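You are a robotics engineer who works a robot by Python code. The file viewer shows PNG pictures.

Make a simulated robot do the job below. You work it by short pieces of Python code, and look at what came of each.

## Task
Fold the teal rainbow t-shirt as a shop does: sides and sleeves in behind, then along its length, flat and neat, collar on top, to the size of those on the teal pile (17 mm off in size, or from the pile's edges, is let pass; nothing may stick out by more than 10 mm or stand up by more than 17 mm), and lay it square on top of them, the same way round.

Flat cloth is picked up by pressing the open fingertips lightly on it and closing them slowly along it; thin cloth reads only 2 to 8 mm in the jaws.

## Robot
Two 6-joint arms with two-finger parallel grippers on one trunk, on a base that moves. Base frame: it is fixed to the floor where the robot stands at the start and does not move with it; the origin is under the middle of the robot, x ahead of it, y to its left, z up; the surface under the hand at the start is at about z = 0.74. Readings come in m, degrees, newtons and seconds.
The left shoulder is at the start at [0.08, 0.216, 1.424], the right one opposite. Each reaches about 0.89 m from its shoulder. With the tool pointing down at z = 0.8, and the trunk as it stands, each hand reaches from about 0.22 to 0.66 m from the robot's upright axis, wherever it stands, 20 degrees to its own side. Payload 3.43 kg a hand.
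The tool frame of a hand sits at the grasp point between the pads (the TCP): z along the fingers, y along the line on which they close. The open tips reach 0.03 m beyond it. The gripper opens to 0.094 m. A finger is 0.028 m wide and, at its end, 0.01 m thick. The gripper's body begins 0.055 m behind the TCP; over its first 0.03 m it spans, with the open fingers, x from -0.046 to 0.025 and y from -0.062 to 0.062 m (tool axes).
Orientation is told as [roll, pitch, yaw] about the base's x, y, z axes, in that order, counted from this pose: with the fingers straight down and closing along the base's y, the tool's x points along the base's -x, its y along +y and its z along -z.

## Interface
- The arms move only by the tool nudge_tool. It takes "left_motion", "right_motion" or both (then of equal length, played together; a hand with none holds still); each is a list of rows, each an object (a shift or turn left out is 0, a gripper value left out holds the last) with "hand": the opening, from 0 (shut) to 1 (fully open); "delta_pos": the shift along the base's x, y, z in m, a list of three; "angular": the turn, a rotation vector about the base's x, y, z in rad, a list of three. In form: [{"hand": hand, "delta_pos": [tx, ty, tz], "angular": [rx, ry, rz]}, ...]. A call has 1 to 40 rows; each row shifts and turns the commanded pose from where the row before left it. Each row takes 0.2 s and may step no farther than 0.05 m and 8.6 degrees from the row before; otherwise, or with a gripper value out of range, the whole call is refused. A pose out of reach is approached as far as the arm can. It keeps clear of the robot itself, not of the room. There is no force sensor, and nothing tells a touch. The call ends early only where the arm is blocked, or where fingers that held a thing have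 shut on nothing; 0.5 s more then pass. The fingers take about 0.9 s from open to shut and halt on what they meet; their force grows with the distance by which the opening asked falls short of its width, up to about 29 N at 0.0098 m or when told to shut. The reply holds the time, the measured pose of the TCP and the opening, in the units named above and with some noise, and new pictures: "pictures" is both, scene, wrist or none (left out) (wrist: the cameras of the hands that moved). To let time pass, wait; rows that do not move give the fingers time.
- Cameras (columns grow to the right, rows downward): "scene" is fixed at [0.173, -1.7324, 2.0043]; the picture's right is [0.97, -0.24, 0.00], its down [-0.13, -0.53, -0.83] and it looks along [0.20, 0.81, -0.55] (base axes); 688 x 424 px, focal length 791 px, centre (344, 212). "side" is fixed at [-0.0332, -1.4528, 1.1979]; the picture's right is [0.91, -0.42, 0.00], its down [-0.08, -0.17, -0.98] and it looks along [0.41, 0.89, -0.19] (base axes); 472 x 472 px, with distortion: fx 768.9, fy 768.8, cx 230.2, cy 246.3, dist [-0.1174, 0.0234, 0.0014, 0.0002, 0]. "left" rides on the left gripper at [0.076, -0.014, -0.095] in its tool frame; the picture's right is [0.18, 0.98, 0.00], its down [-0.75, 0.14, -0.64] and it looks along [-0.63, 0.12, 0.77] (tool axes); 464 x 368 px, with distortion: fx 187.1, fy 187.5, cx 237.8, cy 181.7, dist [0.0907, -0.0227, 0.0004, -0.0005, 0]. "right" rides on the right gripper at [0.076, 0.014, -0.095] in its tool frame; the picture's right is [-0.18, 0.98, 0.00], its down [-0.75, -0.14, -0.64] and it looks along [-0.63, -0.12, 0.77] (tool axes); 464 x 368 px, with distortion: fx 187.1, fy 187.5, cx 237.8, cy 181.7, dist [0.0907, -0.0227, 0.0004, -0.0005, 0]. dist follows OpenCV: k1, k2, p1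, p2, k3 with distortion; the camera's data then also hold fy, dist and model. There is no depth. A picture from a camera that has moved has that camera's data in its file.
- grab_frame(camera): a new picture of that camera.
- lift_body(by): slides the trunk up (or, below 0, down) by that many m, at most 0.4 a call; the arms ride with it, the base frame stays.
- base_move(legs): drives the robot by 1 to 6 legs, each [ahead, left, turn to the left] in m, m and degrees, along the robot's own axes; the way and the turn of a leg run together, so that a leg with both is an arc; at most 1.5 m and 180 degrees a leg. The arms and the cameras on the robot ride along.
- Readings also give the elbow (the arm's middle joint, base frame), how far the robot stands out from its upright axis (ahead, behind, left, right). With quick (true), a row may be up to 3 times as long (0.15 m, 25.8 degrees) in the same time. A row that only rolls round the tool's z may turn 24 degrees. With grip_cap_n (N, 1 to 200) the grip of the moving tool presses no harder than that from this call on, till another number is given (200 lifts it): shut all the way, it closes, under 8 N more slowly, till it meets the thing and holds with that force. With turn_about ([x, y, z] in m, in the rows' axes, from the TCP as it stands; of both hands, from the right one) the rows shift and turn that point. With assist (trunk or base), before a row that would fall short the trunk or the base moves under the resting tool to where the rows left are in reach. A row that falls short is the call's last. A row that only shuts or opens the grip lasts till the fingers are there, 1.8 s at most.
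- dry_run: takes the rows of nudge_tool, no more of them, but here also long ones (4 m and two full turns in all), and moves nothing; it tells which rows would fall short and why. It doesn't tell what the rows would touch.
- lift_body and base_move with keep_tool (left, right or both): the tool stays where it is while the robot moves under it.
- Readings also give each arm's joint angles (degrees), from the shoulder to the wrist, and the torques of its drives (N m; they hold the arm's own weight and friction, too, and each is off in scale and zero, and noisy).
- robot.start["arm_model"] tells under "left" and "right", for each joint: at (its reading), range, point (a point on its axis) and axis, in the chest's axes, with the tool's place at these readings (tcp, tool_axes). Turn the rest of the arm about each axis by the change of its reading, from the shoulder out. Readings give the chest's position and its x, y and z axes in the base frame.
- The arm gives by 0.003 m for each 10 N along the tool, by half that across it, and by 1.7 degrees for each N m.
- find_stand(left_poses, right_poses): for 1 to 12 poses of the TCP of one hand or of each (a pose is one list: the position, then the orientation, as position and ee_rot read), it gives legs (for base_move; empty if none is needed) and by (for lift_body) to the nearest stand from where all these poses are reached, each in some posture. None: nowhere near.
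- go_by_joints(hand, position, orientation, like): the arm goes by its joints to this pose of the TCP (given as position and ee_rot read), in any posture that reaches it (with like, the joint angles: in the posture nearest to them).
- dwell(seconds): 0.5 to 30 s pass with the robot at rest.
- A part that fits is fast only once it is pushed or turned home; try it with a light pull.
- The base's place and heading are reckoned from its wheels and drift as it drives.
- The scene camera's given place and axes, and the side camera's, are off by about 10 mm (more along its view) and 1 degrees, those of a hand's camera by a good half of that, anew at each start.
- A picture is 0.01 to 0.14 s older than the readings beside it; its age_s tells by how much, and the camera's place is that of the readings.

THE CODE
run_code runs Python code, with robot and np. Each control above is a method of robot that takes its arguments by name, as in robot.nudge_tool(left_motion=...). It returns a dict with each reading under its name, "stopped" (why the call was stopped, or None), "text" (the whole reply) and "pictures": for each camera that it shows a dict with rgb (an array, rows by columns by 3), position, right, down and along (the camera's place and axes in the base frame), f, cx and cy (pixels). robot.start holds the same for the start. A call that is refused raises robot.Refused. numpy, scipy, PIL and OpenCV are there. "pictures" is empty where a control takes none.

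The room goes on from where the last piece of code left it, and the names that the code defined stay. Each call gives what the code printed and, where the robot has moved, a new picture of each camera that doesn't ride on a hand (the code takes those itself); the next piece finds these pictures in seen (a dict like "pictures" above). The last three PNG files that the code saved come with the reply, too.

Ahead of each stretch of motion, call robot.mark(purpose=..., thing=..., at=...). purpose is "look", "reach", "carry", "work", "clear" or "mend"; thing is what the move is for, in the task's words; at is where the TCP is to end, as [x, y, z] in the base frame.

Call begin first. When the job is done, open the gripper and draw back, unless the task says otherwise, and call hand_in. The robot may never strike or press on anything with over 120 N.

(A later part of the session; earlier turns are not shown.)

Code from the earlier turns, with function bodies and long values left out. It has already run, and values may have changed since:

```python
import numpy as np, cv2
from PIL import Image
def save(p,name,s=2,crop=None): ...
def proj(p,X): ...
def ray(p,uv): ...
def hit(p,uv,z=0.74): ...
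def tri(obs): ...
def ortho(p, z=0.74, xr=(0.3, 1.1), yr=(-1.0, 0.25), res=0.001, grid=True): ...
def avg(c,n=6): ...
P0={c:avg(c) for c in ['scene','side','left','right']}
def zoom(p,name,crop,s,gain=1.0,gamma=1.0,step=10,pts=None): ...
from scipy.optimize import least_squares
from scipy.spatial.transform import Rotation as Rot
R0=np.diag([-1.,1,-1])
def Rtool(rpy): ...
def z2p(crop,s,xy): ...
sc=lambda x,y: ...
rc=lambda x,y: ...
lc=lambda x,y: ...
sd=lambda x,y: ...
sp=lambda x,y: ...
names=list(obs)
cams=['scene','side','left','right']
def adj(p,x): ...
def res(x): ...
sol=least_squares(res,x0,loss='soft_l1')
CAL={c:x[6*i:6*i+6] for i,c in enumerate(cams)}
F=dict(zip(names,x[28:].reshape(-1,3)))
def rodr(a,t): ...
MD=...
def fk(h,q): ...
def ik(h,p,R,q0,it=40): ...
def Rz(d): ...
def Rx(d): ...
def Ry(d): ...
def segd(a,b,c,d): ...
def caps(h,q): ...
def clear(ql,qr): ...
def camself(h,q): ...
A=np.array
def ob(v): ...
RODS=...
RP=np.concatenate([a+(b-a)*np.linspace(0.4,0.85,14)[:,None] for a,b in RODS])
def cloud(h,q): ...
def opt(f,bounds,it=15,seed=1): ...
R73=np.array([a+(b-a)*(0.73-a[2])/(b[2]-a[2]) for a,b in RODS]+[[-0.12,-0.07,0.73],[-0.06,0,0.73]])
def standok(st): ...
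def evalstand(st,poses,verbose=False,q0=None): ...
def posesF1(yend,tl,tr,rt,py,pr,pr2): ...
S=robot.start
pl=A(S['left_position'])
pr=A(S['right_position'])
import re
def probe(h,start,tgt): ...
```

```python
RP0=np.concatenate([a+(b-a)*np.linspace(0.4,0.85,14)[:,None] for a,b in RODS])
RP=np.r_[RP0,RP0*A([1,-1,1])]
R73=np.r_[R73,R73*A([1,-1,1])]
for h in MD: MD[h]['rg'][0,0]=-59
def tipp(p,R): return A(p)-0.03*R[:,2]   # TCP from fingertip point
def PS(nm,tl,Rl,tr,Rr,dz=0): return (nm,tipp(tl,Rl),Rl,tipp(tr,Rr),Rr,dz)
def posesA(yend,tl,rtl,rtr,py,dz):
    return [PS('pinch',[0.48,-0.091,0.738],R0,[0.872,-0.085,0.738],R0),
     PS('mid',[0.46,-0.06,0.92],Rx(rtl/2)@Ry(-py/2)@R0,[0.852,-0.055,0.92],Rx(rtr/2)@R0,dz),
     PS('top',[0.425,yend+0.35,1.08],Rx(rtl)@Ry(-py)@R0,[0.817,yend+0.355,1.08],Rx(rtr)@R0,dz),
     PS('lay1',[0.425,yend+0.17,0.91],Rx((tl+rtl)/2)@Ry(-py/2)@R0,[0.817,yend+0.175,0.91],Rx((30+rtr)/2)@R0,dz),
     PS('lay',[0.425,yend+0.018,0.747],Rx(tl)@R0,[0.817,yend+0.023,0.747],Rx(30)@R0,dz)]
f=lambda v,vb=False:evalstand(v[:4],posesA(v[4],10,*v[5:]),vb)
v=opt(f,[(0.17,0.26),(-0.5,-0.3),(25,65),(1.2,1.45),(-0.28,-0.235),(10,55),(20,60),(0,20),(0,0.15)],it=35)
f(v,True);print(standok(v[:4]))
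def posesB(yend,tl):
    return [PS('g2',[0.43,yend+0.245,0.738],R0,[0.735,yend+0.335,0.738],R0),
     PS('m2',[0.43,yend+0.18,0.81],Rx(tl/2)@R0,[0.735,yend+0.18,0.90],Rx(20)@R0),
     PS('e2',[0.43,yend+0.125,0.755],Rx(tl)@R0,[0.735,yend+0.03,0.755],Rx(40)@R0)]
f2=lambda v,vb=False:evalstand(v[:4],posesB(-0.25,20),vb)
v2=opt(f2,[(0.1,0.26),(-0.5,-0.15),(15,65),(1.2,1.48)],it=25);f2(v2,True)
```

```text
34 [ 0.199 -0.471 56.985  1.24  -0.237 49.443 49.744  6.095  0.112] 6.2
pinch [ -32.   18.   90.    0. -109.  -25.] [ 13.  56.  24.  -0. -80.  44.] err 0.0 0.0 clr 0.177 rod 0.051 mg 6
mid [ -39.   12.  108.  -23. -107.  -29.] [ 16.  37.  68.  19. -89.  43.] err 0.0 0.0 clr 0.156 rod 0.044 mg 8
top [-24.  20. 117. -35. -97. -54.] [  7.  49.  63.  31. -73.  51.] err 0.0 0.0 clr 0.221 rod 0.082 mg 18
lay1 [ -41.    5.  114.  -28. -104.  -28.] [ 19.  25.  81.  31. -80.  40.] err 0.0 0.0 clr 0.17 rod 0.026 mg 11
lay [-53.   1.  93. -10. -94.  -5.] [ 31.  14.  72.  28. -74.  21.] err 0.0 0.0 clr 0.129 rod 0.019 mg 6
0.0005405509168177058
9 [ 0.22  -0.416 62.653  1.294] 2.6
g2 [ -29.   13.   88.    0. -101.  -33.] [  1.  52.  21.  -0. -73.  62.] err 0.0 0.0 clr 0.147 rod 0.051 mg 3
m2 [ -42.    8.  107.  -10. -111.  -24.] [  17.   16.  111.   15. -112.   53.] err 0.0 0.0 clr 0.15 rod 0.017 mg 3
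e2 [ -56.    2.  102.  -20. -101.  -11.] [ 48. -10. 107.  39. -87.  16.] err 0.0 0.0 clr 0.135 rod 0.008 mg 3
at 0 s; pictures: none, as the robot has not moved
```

```python
from scipy.interpolate import PchipInterpolator
CMD={h:[A(S[h+'_position']),Rtool(S[h+'_ee_rot']),1.0] for h in ('left','right')}
LAST=S
def sync(r,hands=('left','right')):
    for h in hands: CMD[h][0]=A(r[h+'_position']);CMD[h][1]=Rtool(r[h+'_ee_rot'])
def path(start,wps,ts,n,ease=True):
    # start,wps: (p,R,hand); ts: relative times of wps
    t=np.r_[0,ts]/ts[-1];W=[start]+list(wps)
    u=np.arange(1,n+1)/n
    if ease: u=0.45*u+0.55*(u*u*(3-2*u))
    Pp=PchipInterpolator(t,A([w[0] for w in W]))(u)
    rv=PchipInterpolator(t,A([Rot.from_matrix(w[1]@W[0][1].T).as_rotvec() for w in W]))(u)
    g=np.interp(u,t,[w[2] for w in W])
    return [(Pp[i],Rot.from_rotvec(rv[i]).as_matrix()@W[0][1],float(g[i])) for i in range(n)]
def torows(start,ps,hand=True):
    rows=[];p,R=start[0],start[1]
    for q,Q,g in ps:
        d={'delta_pos':(q-p).tolist(),'angular':Rot.from_matrix(Q@R.T).as_rotvec().tolist()}
        if hand:d['hand']=float(np.clip(g,0,1))
        rows.append(d);p,R=q,Q
    return rows
def stat(rows): return (round(max(np.linalg.norm(r['delta_pos']) for r in rows),3),round(np.degrees(max(np.linalg.norm(r['angular']) for r in rows)),1))
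def emul(st,poses):
    # dry run poses planned for stand st, carried over to where the robot stands now
    bx,by,hd,cz=st;c=A(LAST['chest position']);Rn=A(LAST['chest axes']).T;M=Rn@Rz(hd).T
    L=[];Rr=[]
    for ps in poses:
        o=A([bx,by,cz+(ps[5] if len(ps)>5 else 0)])
        L.append((c+M@(ps[1]-o),M@ps[2],1));Rr.append((c+M@(ps[3]-o),M@ps[4],1))
    return robot.dry_run(left_motion=torows(CMD['left'],L,False),right_motion=torows(CMD['right'],Rr,False))['text']
for st,ye in [((0.21,-0.455,57,1.26),-0.245),((0.21,-0.46,57,1.26),-0.255)]:
    Ps=posesA(ye,10,48,50,6,0.10)
    print(evalstand(st,Ps,True),standok(st));print(emul(st,Ps))
st=(0.215,-0.40,60,1.31);Ps=posesB(-0.25,15);evalstand(st,Ps,True);print(emul(st,Ps))
```

```text
pinch [ -33.   15.   91.    0. -106.  -24.] [ 13.  49.  35.  -0. -83.  44.] err 0.0 0.0 clr 0.171 rod 0.045 mg 9
mid [ -40.   10.  110.  -23. -108.  -27.] [ 17.  33.  73.  19. -90.  43.] err 0.0 0.0 clr 0.154 rod 0.037 mg 7
top [ -25.   18.  120.  -36. -100.  -53.] [  8.  44.  72.  31. -76.  52.] err 0.0 0.0 clr 0.221 rod 0.078 mg 15
lay1 [ -43.    2.  116.  -28. -105.  -25.] [ 20.  21.  86.  31. -82.  39.] err 0.0 0.0 clr 0.163 rod 0.026 mg 10
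lay [-57.  -1.  94. -10. -93.  -1.] [ 34.  11.  75.  28. -75.  19.] err 0.0 0.0 clr 0.117 rod 0.018 mg 2
2.458110696555252 0.004314424638937386
every row is in reach
pinch [ -33.   15.   91.    0. -106.  -24.] [ 13.  50.  31.  -0. -82.  44.] err 0.0 0.0 clr 0.174 rod 0.047 mg 9
mid [ -39.   10.  110.  -23. -107.  -28.] [ 17.  34.  72.  19. -89.  43.] err 0.0 0.0 clr 0.157 rod 0.039 mg 8
top [ -26.   17.  121.  -36. -100.  -53.] [  9.  43.  73.  31. -77.  52.] err 0.0 0.0 clr 0.22 rod 0.077 mg 15
lay1 [ -44.    2.  116.  -29. -106.  -24.] [ 21.  20.  87.  32. -82.  39.] err 0.0 0.0 clr 0.16 rod 0.025 mg 9
lay [-57.  -1.  94. -10. -93.  -0.] [ 34.  10.  76.  28. -75.  18.] err 0.0 0.0 clr 0.113 rod 0.017 mg 2
1.6453079095549157 0.0006937759374286423
every row is in reach
g2 [-29.  11.  88.   0. -99. -31.] [ -1.  53.  17.  -0. -69.  61.] err 0.0 0.004 clr 0.149 rod 0.046 mg -1
m2 [ -41.    6.  107.   -8. -110.  -21.] [  16.   15.  110.   15. -110.   51.] err 0.0 0.0 clr 0.153 rod 0.019 mg 5
e2 [ -54.    1.  101.  -15. -101.   -9.] [ 47.  -9. 103.  39. -85.  13.] err 0.0 0.0 clr 0.148 rod 0.014 mg 5
right hand would fall short: row 1 (row 1: the arm is stretched; short by 0.006 m and 1.0 degrees; another posture of the arm reaches the last pose; with assist the robot looks for a place from which the rows are in reach)
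at 0 s; pictures: scene, side
```

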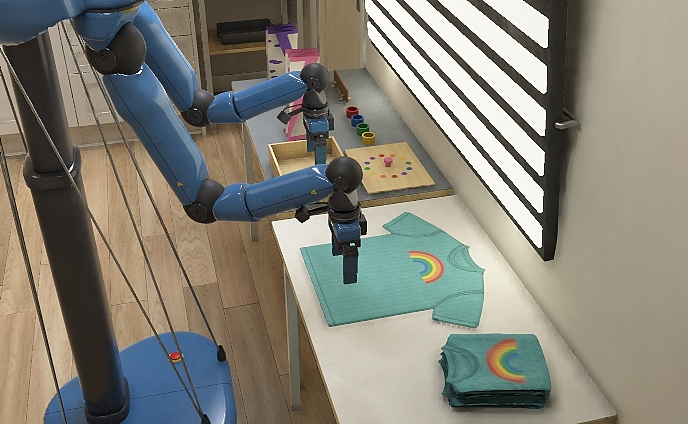

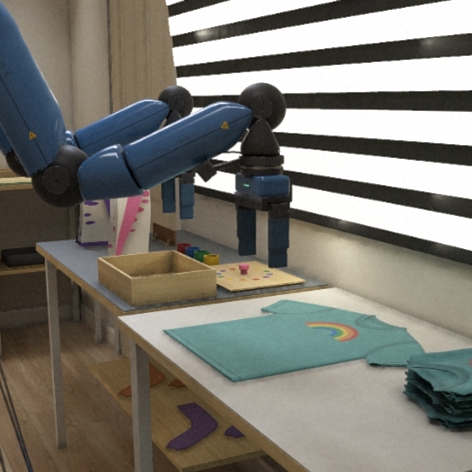

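```python
def leg_to(x,y,hd):
    c=A(LAST['chest position']);ax=A(LAST['chest axes'])[0];h0=np.degrees(np.arctan2(ax[1],ax[0]))
    th=np.radians(hd-h0);d=Rz(-h0-np.degrees(th)/2)[:2,:2]@(A([x,y])-c[:2])/np.sinc(th/2/np.pi)
    return [float(d[0]),float(d[1]),float(hd-h0)]
def show(r):
    print('stopped:',r['stopped'])
    for k in ['clock','left_position','left_ee_rot','left_grip_width','right_position','right_ee_rot','right_grip_width','left_joint angles','right_joint angles','left_joint torques','right_joint torques','chest position','robot x, y, heading']:
        print(' ',k,r.get(k))
robot.mark(purpose='reach',thing='teal rainbow t-shirt',at=[0.48,-0.091,0.768])
lg=leg_to(0.21,-0.455,57);print(lg)
LAST=robot.base_move(legs=[lg]);print(LAST['text']);sync(LAST)
```

```text
[-0.03416304664671524, -0.5210569639042443, 57.0]
clock: 3.8
left_position: [0.4439, 0.0179, 0.994]
left_ee_rot: [-0.2, -0.1, 58.8]
left_grip_width: 0.0941
left_joint angles: [-18.9, 21.9, 0.0, 92.6, 0.1, -114.3, 19.0]
left_joint torques: [0.01, 15.04, 0.63, 7.29, 0.09, -0.11, 0.09]
left_elbow: [0.211, -0.178, 1.102]
right_position: [0.8257, -0.2573, 0.988]
right_ee_rot: [-0.1, 0.0, 58.7]
right_grip_width: 0.0941
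right_joint angles: [25.0, 18.5, 0.0, 96.5, 0.0, -115.0, -25.0]
right_joint torques: [-0.9, 10.17, 1.05, 4.88, -0.12, 0.07, -0.28]
right_elbow: [0.574, -0.427, 1.092]
trunk travel left (down, up): [-0.756, 0.084]
robot x, y, heading: [0.2219, -0.4666, 58.9]
stands out: [0.58, 0.35, 0.33, 0.47]
chest position: [0.2222, -0.4656, 1.424]
chest axes: [[0.5185, 0.8551, -0.0003], [-0.8551, 0.5185, -0.0013], [-0.0009, 0.001, 1.0]]
cut short: leg 1
at 4 s; pictures: scene, side
```

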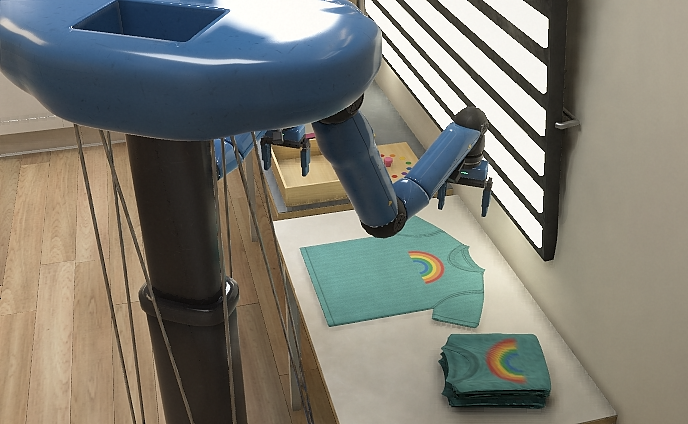

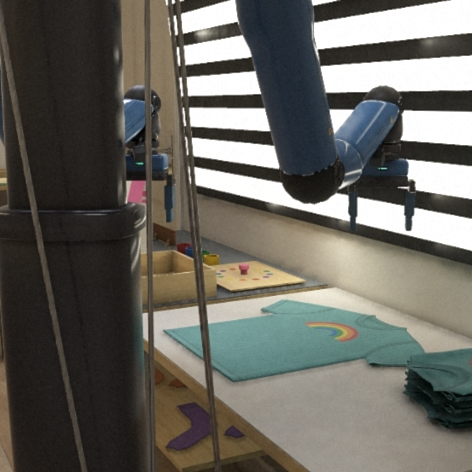

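```python
print(LAST['stopped'],{k:v for k,v in LAST.items() if k not in('pictures','text') and 'left_' not in k and 'right_' not in k})
def cam(c,n=4): return adj(avg(c,n),CAL[c])
C1={c:cam(c) for c in cams}
d=np.abs(C1['scene']['rgb'].astype(int)-P0['scene']['rgb'].astype(int)).astype(np.uint8)
Image.fromarray(np.vstack([np.clip(d.astype(int)*3,0,255).astype(np.uint8),C1['scene']['rgb']])).save('a.png')
pts=[F[n] for n in names]
zoom(C1['left'],'b.png',(0,0,464,260),3,step=20,pts=proj(C1['left'],pts))
zoom(C1['right'],'c.png',(0,0,464,260),3,step=20,pts=proj(C1['right'],pts))
```

```text
None {'stopped': None, 'clock': 3.8, 'trunk travel left (down, up)': [-0.756, 0.084], 'robot x, y, heading': [0.2219, -0.4666, 58.9], 'stands out': [0.58, 0.35, 0.33, 0.47], 'chest position': [0.2222, -0.4656, 1.424], 'chest axes': [[0.5185, 0.8551, -0.0003], [-0.8551, 0.5185, -0.0013], [-0.0009, 0.001, 1.0]], 'cut short': 'leg 1'}
at 4 s; pictures: a.png, b.png, c.png
```

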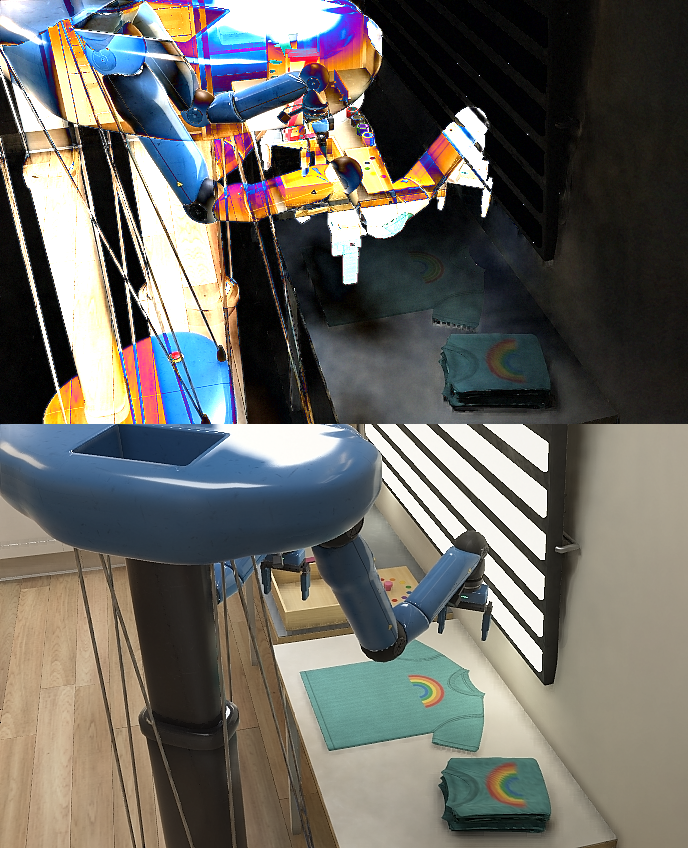

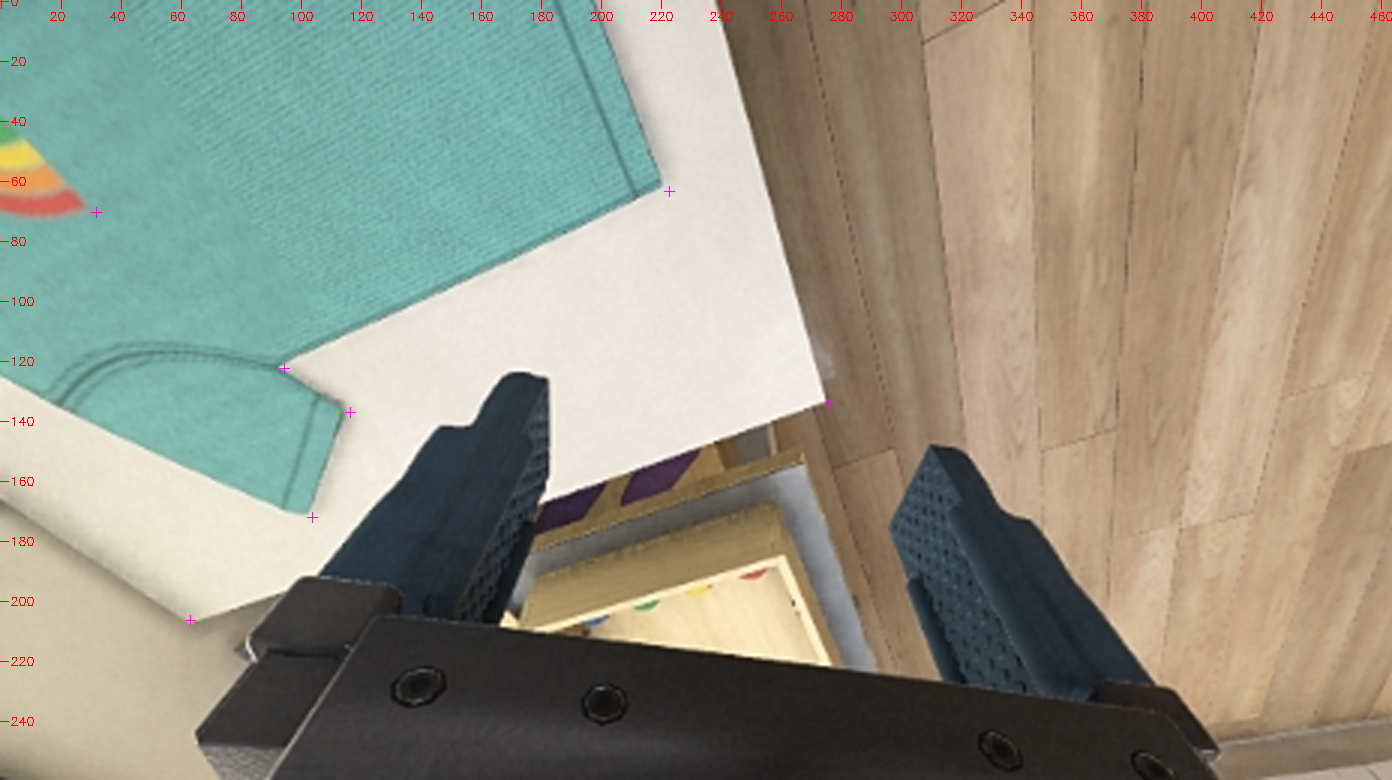

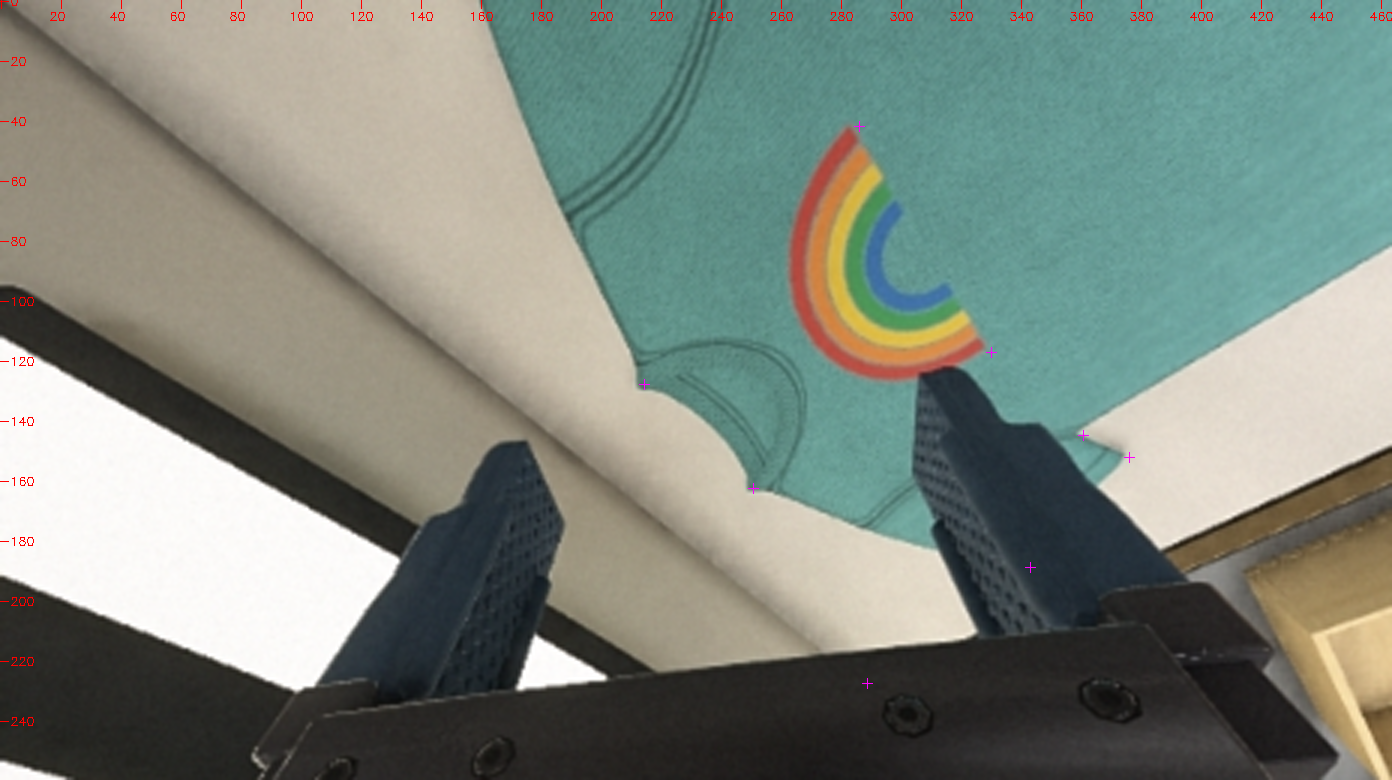

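```python
r=robot.grab_frame(camera='scene');print({k:v for k,v in r.items() if k in('chest position','chest axes','stands out','robot x, y, heading')})
z3=lambda x,y:z2p((0,0),3,(x,y))
RAW1={c:adj(C1[c],np.zeros(6)) for c in cams}
RAW1={c:avg(c,4) for c in ('left','right')}
obs1={'hemL':{'left':z3(662,186)},'pitL':{'left':z3(279,364),'right':z3(1076,433)},'cuffLlo':{'left':z3(346,404),'right':z3(1123,456)},'cuffLhi':{'left':z3(307,515)},
'rbL':{'left':z3(86,207),'right':z3(985,349)},'rbR':{'right':z3(850,124)},'colL':{'right':z3(748,490)},'colR':{'right':z3(637,388)},'T_FL':{'left':z3(825,402)},'T_BL':{'left':z3(195,622)}}
def drift(p,d,c):
    q=dict(p);M=Rz(np.degrees(d[2]));q['position']=M@(p['position']-c)+c+A([d[0],d[1],0])
    for k in('right','down','along'):q[k]=M@p[k]
    return q
c1=A([0.222,-0.466,0])
def res2(y):
    x=y[3:];r=list(res(x));X=dict(zip(names,x[28:].reshape(-1,3)))
    for n in obs1:
        for c,uv in obs1[n].items():
            i=cams.index(c);r+=list((proj(drift(adj(RAW1[c],x[6*i:6*i+6]),y[:3],c1),X[n])-uv)/0.6)
    return A(r)
sol2=least_squares(res2,np.r_[0,0,0,sol.x],loss='soft_l1');y=sol2.x;x=y[3:]
cov=np.linalg.inv(sol2.jac.T@sol2.jac);sg=np.sqrt(np.diag(cov))
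print(sol2.cost,'drift',y[:2],np.degrees(y[2]),'zt',x[24:28],sg[27])
CAL={c:x[6*i:6*i+6] for i,c in enumerate(cams)}
for c in cams: print(c,np.round(CAL[c][:3]*1000,1),np.round(np.degrees(CAL[c][3:]),2))
F=dict(zip(names,x[28:].reshape(-1,3)))
DR=(y[:3].copy(),c1)
def told(p):
    d,c=DR;return Rz(-np.degrees(d[2]))@(A(p)-c-A([d[0],d[1],0]))+c
for n in names: print(n,np.round(F[n],4),np.round(told(F[n]),4),{c:np.round(proj(adj(RAW1[c],CAL[c]),told(F[n]))-uv,1).tolist() for c,uv in obs1.get(n,{}).items()})
```

```text
{}
28.099373631025472 drift [-0.00456806  0.00436197] -0.1956319938802588 zt [0.73973786 0.01341229 0.02981323 0.04729518] 0.002123874401723633
scene [-3.5  2.3 -6. ] [ 0.02 -0.19  0.02]
side [-3.5 -0.5  2.1] [ 0.09 -0.09  0.68]
left [-4.9  2.2 -0.1] [ 0.24 -0.27  0.04]
right [-1.5  0.3  1.4] [-0.53 -0.01 -0.2 ]
hemL [ 0.4626 -0.0165  0.7422] [ 0.4657 -0.02    0.7422] {'left': [-0.0, -0.2]}
hemR [ 0.4688 -0.3505  0.7428] [ 0.473  -0.354   0.7428] {}
pitL [ 0.7234 -0.0117  0.7421] [ 0.7264 -0.0143  0.7421] {'left': [-0.3, 0.3], 'right': [0.4, 0.2]}
pitR [ 0.7311 -0.3457  0.7428] [ 0.7353 -0.3483  0.7428] {}
cuffLlo [0.7076 0.0241 0.7431] [0.7105 0.0214 0.7431] {'left': [-0.5, 1.6], 'right': [0.2, -0.3]}
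cuffLhi [0.7955 0.0819 0.7438] [0.7982 0.0795 0.7438] {'left': [0.3, -0.1]}
cuffRlo [ 0.7158 -0.3812  0.7437] [ 0.7201 -0.3839  0.7437] {}
cuffRhi [ 0.8087 -0.4369  0.7425] [ 0.8132 -0.4393  0.7425] {}
rbL [ 0.7429 -0.1059  0.7432] [ 0.7462 -0.1085  0.7432] {'left': [0.1, -0.2], 'right': [-0.0, 0.5]}
rbR [ 0.7445 -0.2509  0.7431] [ 0.7483 -0.2535  0.7431] {'right': [-0.1, -0.0]}
colL [ 0.9124 -0.1227  0.7424] [ 0.9158 -0.1247  0.7424] {'right': [0.0, -0.1]}
colR [ 0.9148 -0.23    0.7424] [ 0.9185 -0.232   0.7424] {'right': [0.2, -0.2]}
T_FL [0.4113 0.1301 0.7397] [0.4138 0.1264 0.7397] {'left': [0.1, -0.1]}
T_BL [0.9781 0.1405 0.7396] [0.9806 0.1387 0.7396] {'left': [-0.6, 0.0]}
p_colL [ 0.6852 -0.5276  0.7899] [ 0.69   -0.5303  0.7899] {}
p_colR [ 0.6598 -0.6246  0.7888] [ 0.6649 -0.6275  0.7888] {}
p_shL [ 0.7169 -0.4954  0.7928] [ 0.7215 -0.498   0.7928] {}
at 4 s; pictures: none, as the robot has not moved
```

```python
def go(L=None,R=None,ts=None,n=10,ease=True,dry=False,pics=None,hand=True,**kw):
    global LAST
    args={};ends={}
    for h,w in (('left',L),('right',R)):
        if w is None: continue
        w=[(A(a,float),b,c) for a,b,c in w]
        ps=path(tuple(CMD[h]),w,ts if ts is not None else np.arange(1,len(w)+1),n,ease)
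        args[h+'_motion']=torows(CMD[h],ps,hand);ends[h]=list(ps[-1])
    st={k:stat(v) for k,v in args.items()}
    t=robot.dry_run(**args)['text']
    if dry or 'every row is in reach' not in t:
        print('DRY',st,t);return None
    if pics: kw['pictures']=pics
    LAST=robot.nudge_tool(**args,**kw)
    for h in ends: CMD[h]=ends[h]
    print('t',LAST['clock'],'stopped',LAST['stopped'],st,{k:v for k,v in LAST.items() if 'short' in k})
    rep()
    return LAST
def rep():
    for h in ('left','right'):
        p=A(LAST[h+'_position']);e=np.degrees(Rot.from_matrix(Rtool(LAST[h+'_ee_rot'])@CMD[h][1].T).as_rotvec())
        print(' ',h,p,'err mm',np.round((p-CMD[h][0])*1000,1),'deg',np.round(e,1),'w',LAST[h+'_grip_width'],'q',LAST[h+'_joint angles'],'tau',LAST[h+'_joint torques'])
    print('  chest',LAST['chest position'])
RS=Rz(1.2)@R0
robot.mark(purpose='reach',thing='teal rainbow t-shirt, left fold line at hem and shoulder',at=[0.484,-0.096,0.769])
r=go([([0.484,-0.096,0.965],RS,0.43)],[([0.877,-0.088,0.965],RS,0.43)],n=10)
if r and not r['stopped']:
    LAST=robot.lift_body(by=-0.164)
    for h in CMD: CMD[h][0]=CMD[h][0]+A([0,0,-0.164])
    print(LAST['stopped']);rep();print(LAST['chest axes'],LAST['stands out'])
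    C2={c:cam(c) for c in ('left','right')}
    zoom(C2['left'],'a.png',(0,0,464,260),3,step=20);zoom(C2['right'],'b.png',(0,0,464,260),3,step=20)
    Image.fromarray(np.hstack([ortho(C2['left'],0.743,(0.40,0.60),(-0.2,0.02),0.0004),ortho(C2['right'],0.743,(0.77,0.97),(-0.25,0.0),0.0004)])).save('c.png')
```

```text
t 6.2 stopped None {'left_motion': (np.float64(0.016), np.float64(7.3)), 'right_motion': (np.float64(0.023), np.float64(7.3))} {}
  left [ 0.4852 -0.0969  0.9646] err mm [ 1.2 -0.9 -0.4] deg [0.2 0.2 0.1] w 0.0406 q [-33.7, 16.5, 0.0, 95.2, -0.3, -111.8, -23.8] tau [-0.26, 13.01, 0.49, 7.35, 0.1, 0.02, 0.06]
  right [ 0.8784 -0.089   0.9644] err mm [ 1.4 -1.  -0.6] deg [-0.1  0.1 -0.2] w 0.0408 q [14.2, 45.1, 0.0, 47.2, 0.0, -92.3, 43.5] tau [-0.29, 15.42, 1.29, 5.44, 0.04, -0.15, -0.34]
  chest [0.2238, -0.4666, 1.424]
None
  left [ 0.4857 -0.0965  0.8019] err mm [ 1.7 -0.5  0.9] deg [0.1 0.2 0.2] w 0.0406 q [-33.7, 16.6, 0.0, 95.3, -0.2, -112.0, -23.7] tau [-0.23, 13.16, 0.86, 6.9, 0.08, -0.12, 0.07]
  right [ 0.8788 -0.089   0.801 ] err mm [ 1.8 -1.   0. ] deg [ 0.  0. -0.] w 0.0408 q [14.3, 45.1, 0.0, 47.3, 0.0, -92.4, 43.3] tau [-0.67, 15.08, 1.52, 4.96, -0.09, 0.14, -0.28]
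  chest [0.2237, -0.4669, 1.2597]
[[0.5188, 0.8549, -0.0001], [-0.8549, 0.5188, 0.0], [0.0001, 0.0, 1.0]] [0.72, 0.35, 0.33, 0.41]
at 9 s; pictures: scene, side, a.png, b.png, c.png
```

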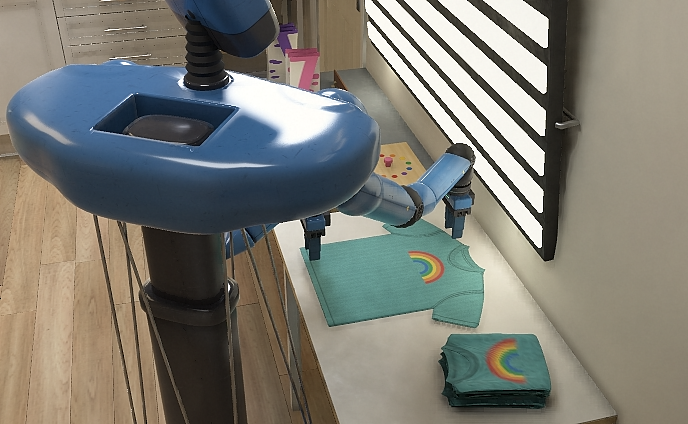

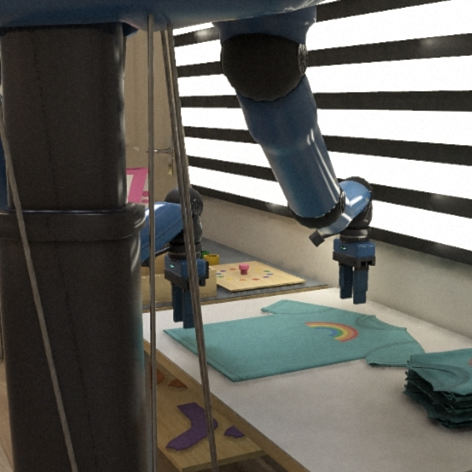

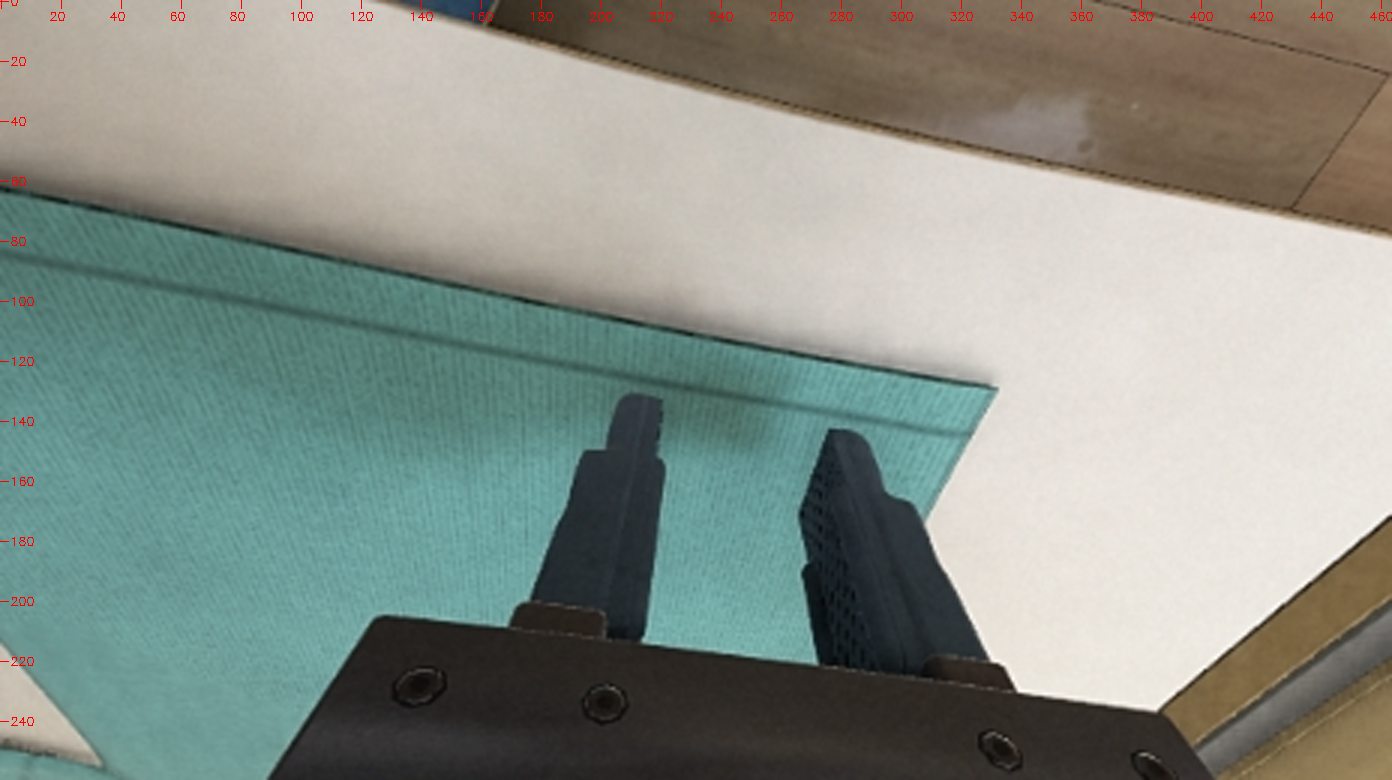

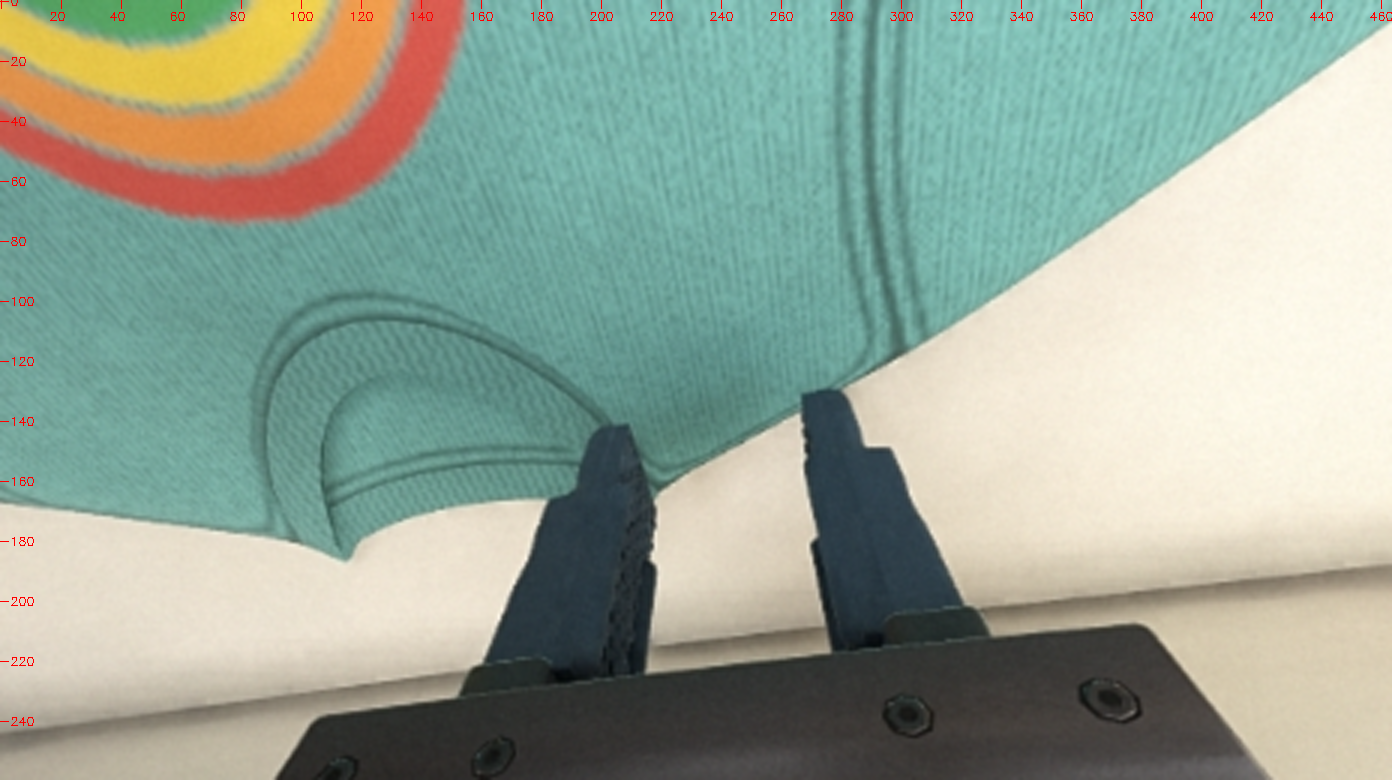

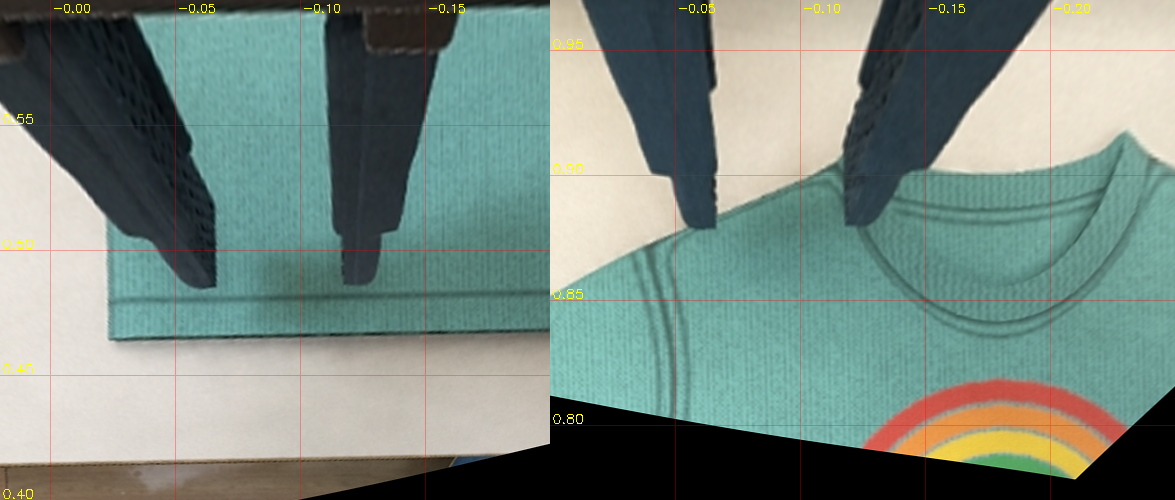

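```python
r=go([([0.4835,-0.097,0.7695],RS,0.43)],[([0.8735,-0.088,0.7695],RS,0.43)],n=6)
```

```text
t 10.1 stopped None {'left_motion': (np.float64(0.007), np.float64(0.0)), 'right_motion': (np.float64(0.007), np.float64(0.0))} {}
  left [ 0.4848 -0.0981  0.7728] err mm [ 1.3 -1.1  3.3] deg [0.3 0.  0.2] w 0.0406 q [-33.8, 15.4, 0.0, 91.5, -0.2, -106.9, -23.6] tau [-1.29, 10.71, 0.7, 5.55, 0.21, -0.16, 0.08]
  right [ 0.8747 -0.0891  0.7726] err mm [ 1.2 -1.1  3.1] deg [ 0.1 -0.2  0. ] w 0.0408 q [14.0, 45.4, 0.0, 41.2, -0.1, -86.6, 43.5] tau [-1.2, 12.9, 1.54, 3.42, -0.04, -0.13, -0.2]
  chest [0.2224, -0.4677, 1.26]
at 10 s; pictures: scene, side
```

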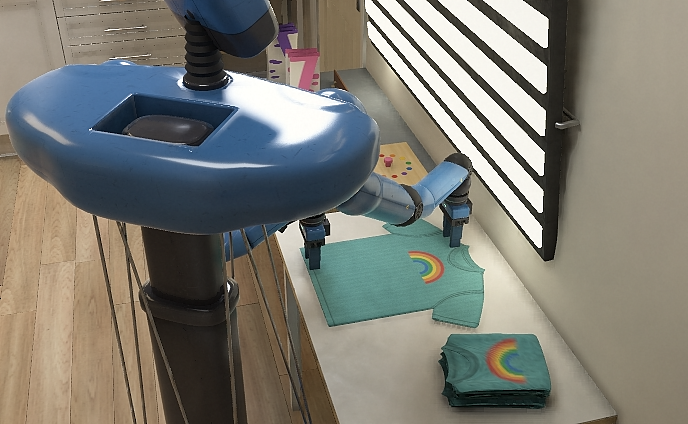

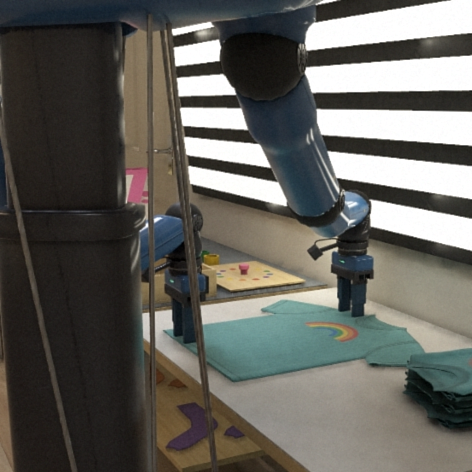

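```python
robot.mark(purpose='work',thing='teal rainbow t-shirt: pinch the fold line',at=[0.484,-0.097,0.772])
r=go([(CMD['left'][0],RS,0.0)],[(CMD['right'][0],RS,0.0)],n=10,ease=False)
def wrist(name='a.png',crop=(0,0,464,260),s=2,n=3):
    global W
    W={c:cam(c,n) for c in ('left','right')}
    ims=[cv2.resize(W[c]['rgb'][crop[1]:crop[3],crop[0]:crop[2]],None,fx=s,fy=s,interpolation=cv2.INTER_CUBIC) for c in W]
    Image.fromarray(np.hstack(ims) if (crop[2]-crop[0])*s<800 else np.vstack(ims)).save(name)
wrist('a.png',(140,70,340,240),3.9)
wrist('b.png')
```

```text
t 21.0 stopped None {'left_motion': (np.float64(0.0), np.float64(0.0)), 'right_motion': (np.float64(0.0), np.float64(0.0))} {}
  left [ 0.4849 -0.0977  0.7728] err mm [ 1.4 -0.7  3.3] deg [ 0.3 -0.3 -0.1] w 0.0047 q [-33.7, 15.2, 0.0, 91.8, -0.1, -106.7, -24.0] tau [0.24, 10.68, 1.17, 5.67, 0.07, -0.02, 0.08]
  right [ 0.8746 -0.0891  0.7727] err mm [ 1.1 -1.1  3.2] deg [ 0.2 -0.2  0. ] w 0.0039 q [14.0, 45.1, 0.0, 41.9, 0.0, -86.8, 43.5] tau [-0.45, 13.0, 1.26, 3.9, -0.14, -0.1, -0.34]
  chest [0.2227, -0.4676, 1.2597]
at 21 s; pictures: scene, side, a.png, b.png
```

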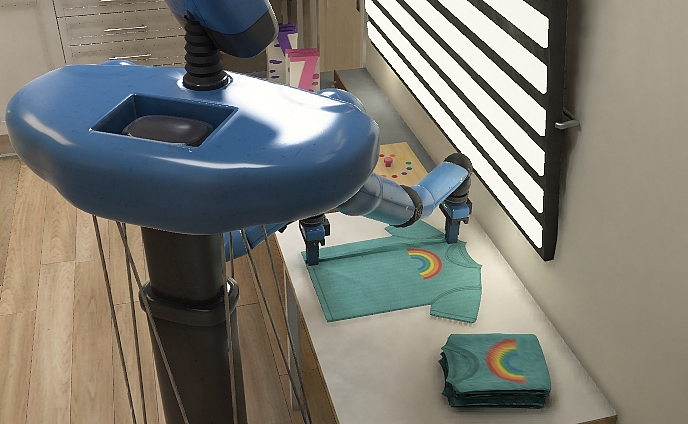

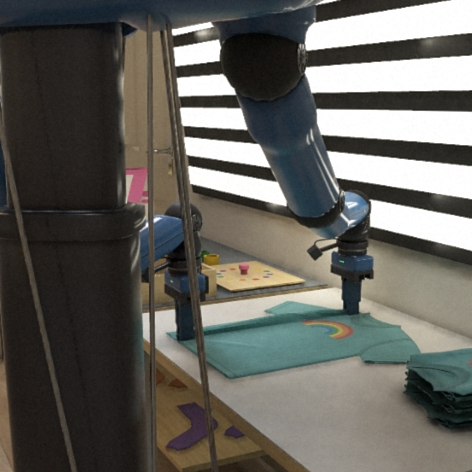

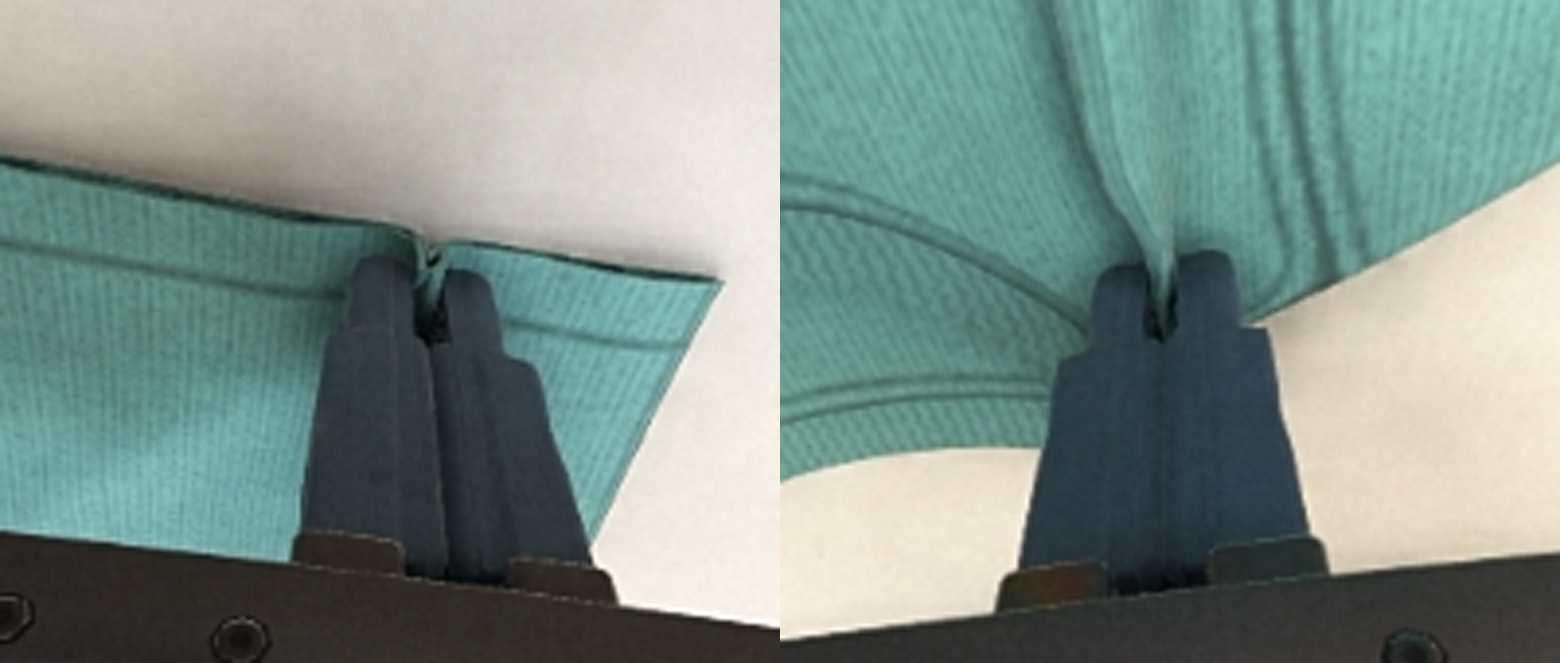

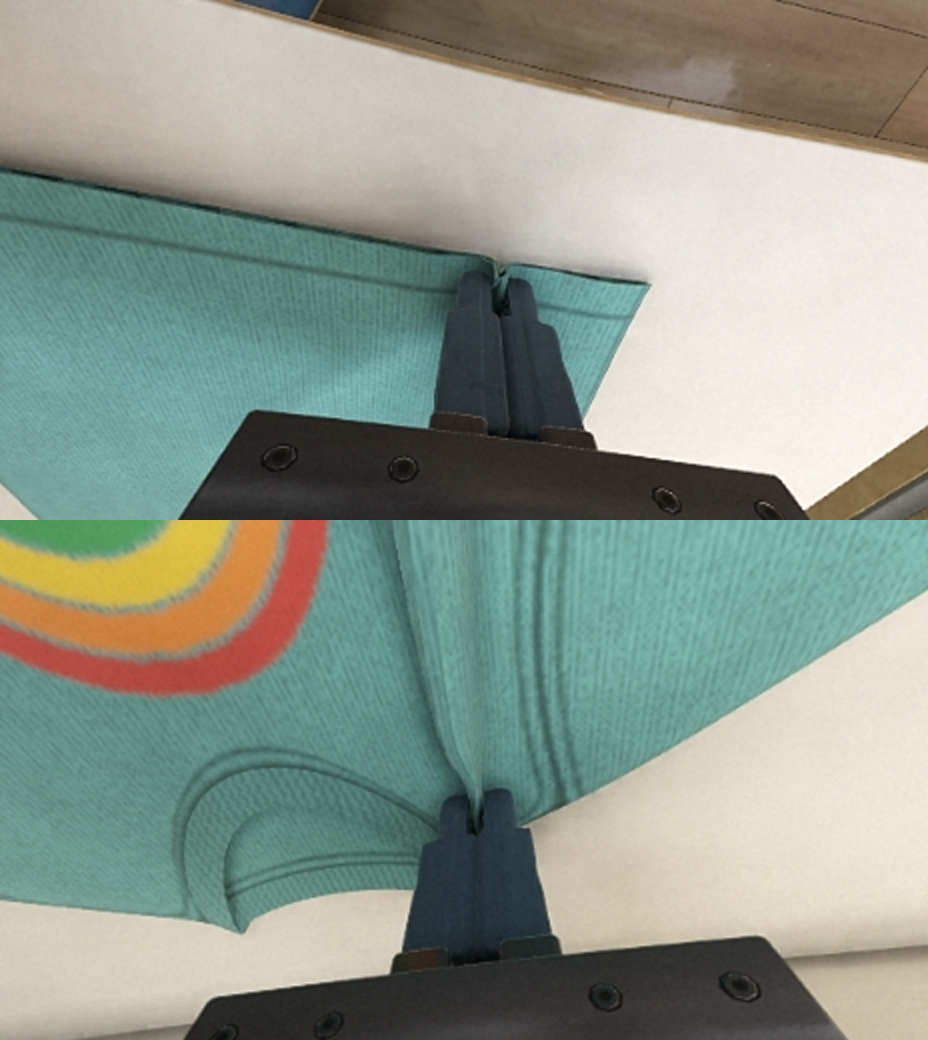

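```python
robot.mark(purpose='work',thing='teal rainbow t-shirt: lift by the fold line and turn it face down',at=[0.43,0.07,1.10])
def lift(by):
    global LAST
    LAST=robot.lift_body(by=by)
    for h in CMD: CMD[h][0]=CMD[h][0]+A([0,0,by])
    print('t',LAST['clock'],LAST['stopped']);rep()
lift(0.11)
wrist('b.png')
```

```text
t 23.0 None
  left [ 0.4847 -0.0977  0.879 ] err mm [ 1.2 -0.7 -0.5] deg [ 0.2 -0.2 -0.1] w 0.0047 q [-33.7, 15.0, 0.0, 91.5, -0.1, -106.2, -23.9] tau [0.22, 14.1, 1.09, 7.84, -0.03, -0.31, 0.16]
  right [ 0.8751 -0.0895  0.8784] err mm [ 1.6 -1.5 -1.1] deg [ 0.1 -0.1  0. ] w 0.0039 q [14.1, 45.2, 0.0, 41.2, 0.0, -86.2, 43.4] tau [-0.84, 15.47, 0.89, 5.22, -0.14, -0.05, -0.3]
  chest [0.2242, -0.4664, 1.3704]
at 23 s; pictures: scene, side, b.png
```

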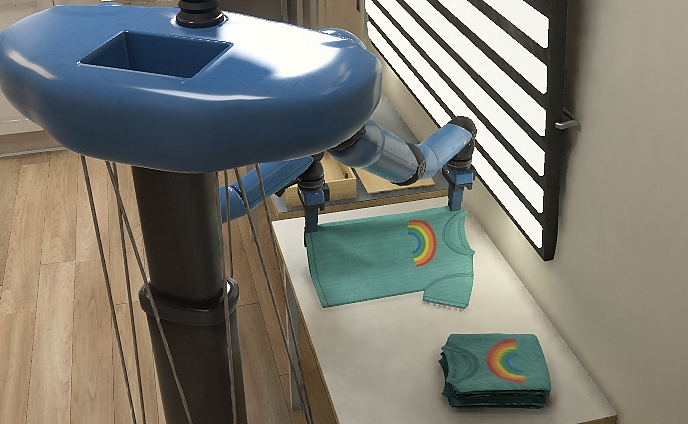

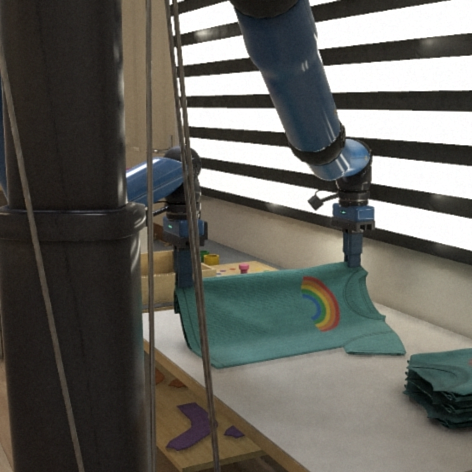

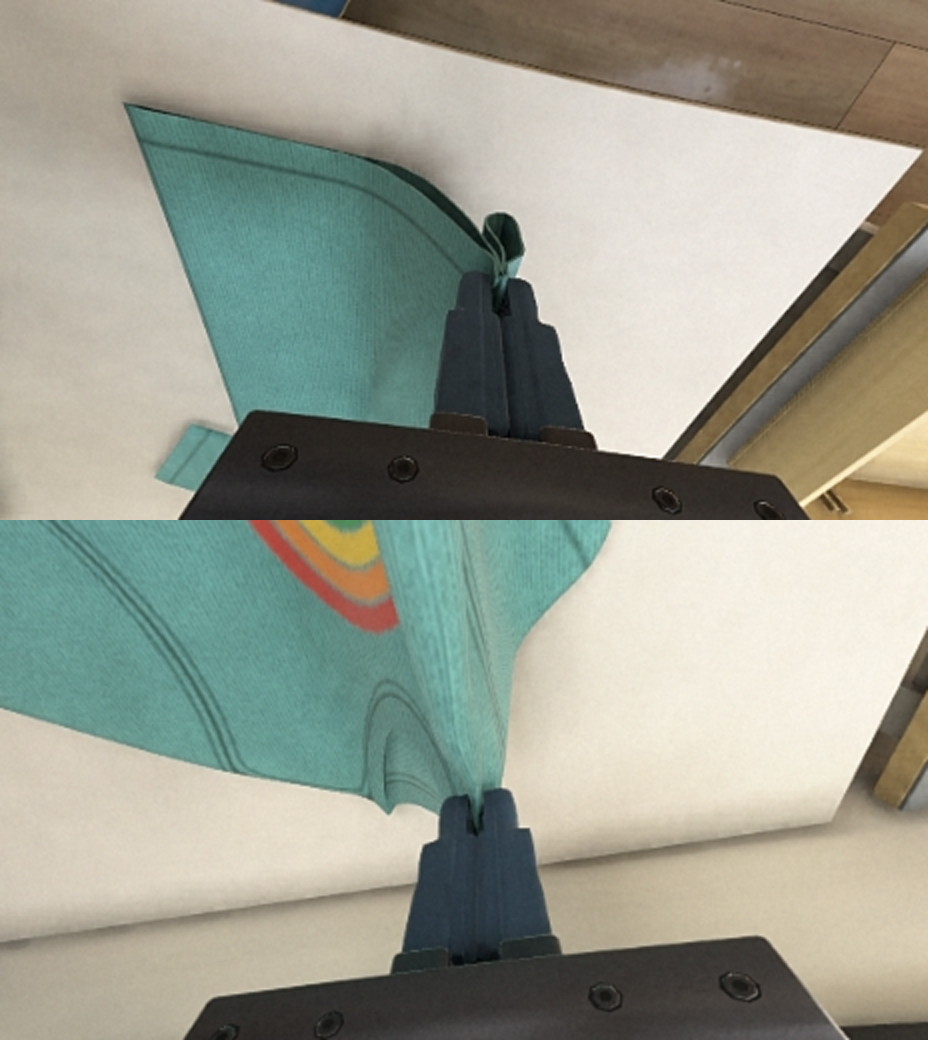

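```python
def W_(tip,R,g=0.0): return (tipp(tip,R),R,g)
OFF=A([0.391,0.009,0])
def both(tip,al,ar,g=0.0):
    return W_(A(tip),Rz(1.2)@Rx(al)@R0,g),W_(A(tip)+OFF,Rz(1.2)@Rx(ar)@R0,g)
up=[both([0.470,-0.065,0.94],22,22),both([0.445,0.03,1.04],42,42),both([0.430,0.09,1.085],48,48)]
down=[both([0.4335,-0.075,0.915],28,40),both([0.436,-0.19,0.80],14,32),both([0.437,-0.237,0.752],10,28)]
st=(0.2235,-0.4668,58.75,1.37)
print(evalstand(st,[('p',a[0],a[1],b[0],b[1]) for a,b in up+down],True))
print(robot.dry_run(left_motion=torows(CMD['left'],[a for a,b in up+down],False),right_motion=torows(CMD['right'],[b for a,b in up+down],False))['text'])
r=go([a for a,b in up],[b for a,b in up],ts=[1,2.1,2.8],n=18)
if r: wrist('b.png')
```

```text
p [ -40.   14.  107.  -23. -112.  -28.] [ 17.  35.  73.  17. -93.  43.] err 0.0 0.0 clr 0.15 rod 0.051 mg 3
p [ -35.   16.  115.  -40. -107.  -43.] [ 14.  38.  78.  29. -85.  50.] err 0.0 0.0 clr 0.177 rod 0.066 mg 8
p [ -29.   20.  116.  -42. -103.  -51.] [ 10.  43.  74.  30. -79.  53.] err 0.0 0.0 clr 0.201 rod 0.078 mg 12
p [ -43.    5.  112.  -28. -107.  -26.] [ 21.  21.  85.  32. -81.  38.] err 0.0 0.0 clr 0.163 rod 0.028 mg 8
p [-52.   0. 100. -14. -99.  -8.] [ 30.  12.  80.  29. -78.  25.] err 0.0 0.0 clr 0.13 rod 0.025 mg 7
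p [-57.   0.  92. -10. -92.  -1.] [ 34.  11.  75.  26. -75.  19.] err 0.0 0.0 clr 0.113 rod 0.02 mg 2
-11.85177413313825
every row is in reach
t 28.0 stopped None {'left_motion': (np.float64(0.025), np.float64(4.1)), 'right_motion': (np.float64(0.025), np.float64(4.1))} {}
  left [0.4312 0.0665 1.1047] err mm [ 0.7 -1.2 -0.4] deg [0.1 0.  0. ] w 0.0044 q [-29.2, 19.7, 0.0, 115.7, -42.3, -103.1, -50.6] tau [0.17, 13.49, 0.59, 6.69, -0.66, 0.64, 0.02]
  right [0.8231 0.0758 1.1044] err mm [ 1.6 -0.9 -0.7] deg [-0.   0.2  0.1] w 0.0039 q [9.8, 43.1, 0.0, 73.8, 30.7, -79.2, 52.4] tau [0.18, 15.1, 1.15, 5.81, 0.35, 1.22, -0.29]
  chest [0.2239, -0.4665, 1.3704]
at 29 s; pictures: scene, side, b.png
```

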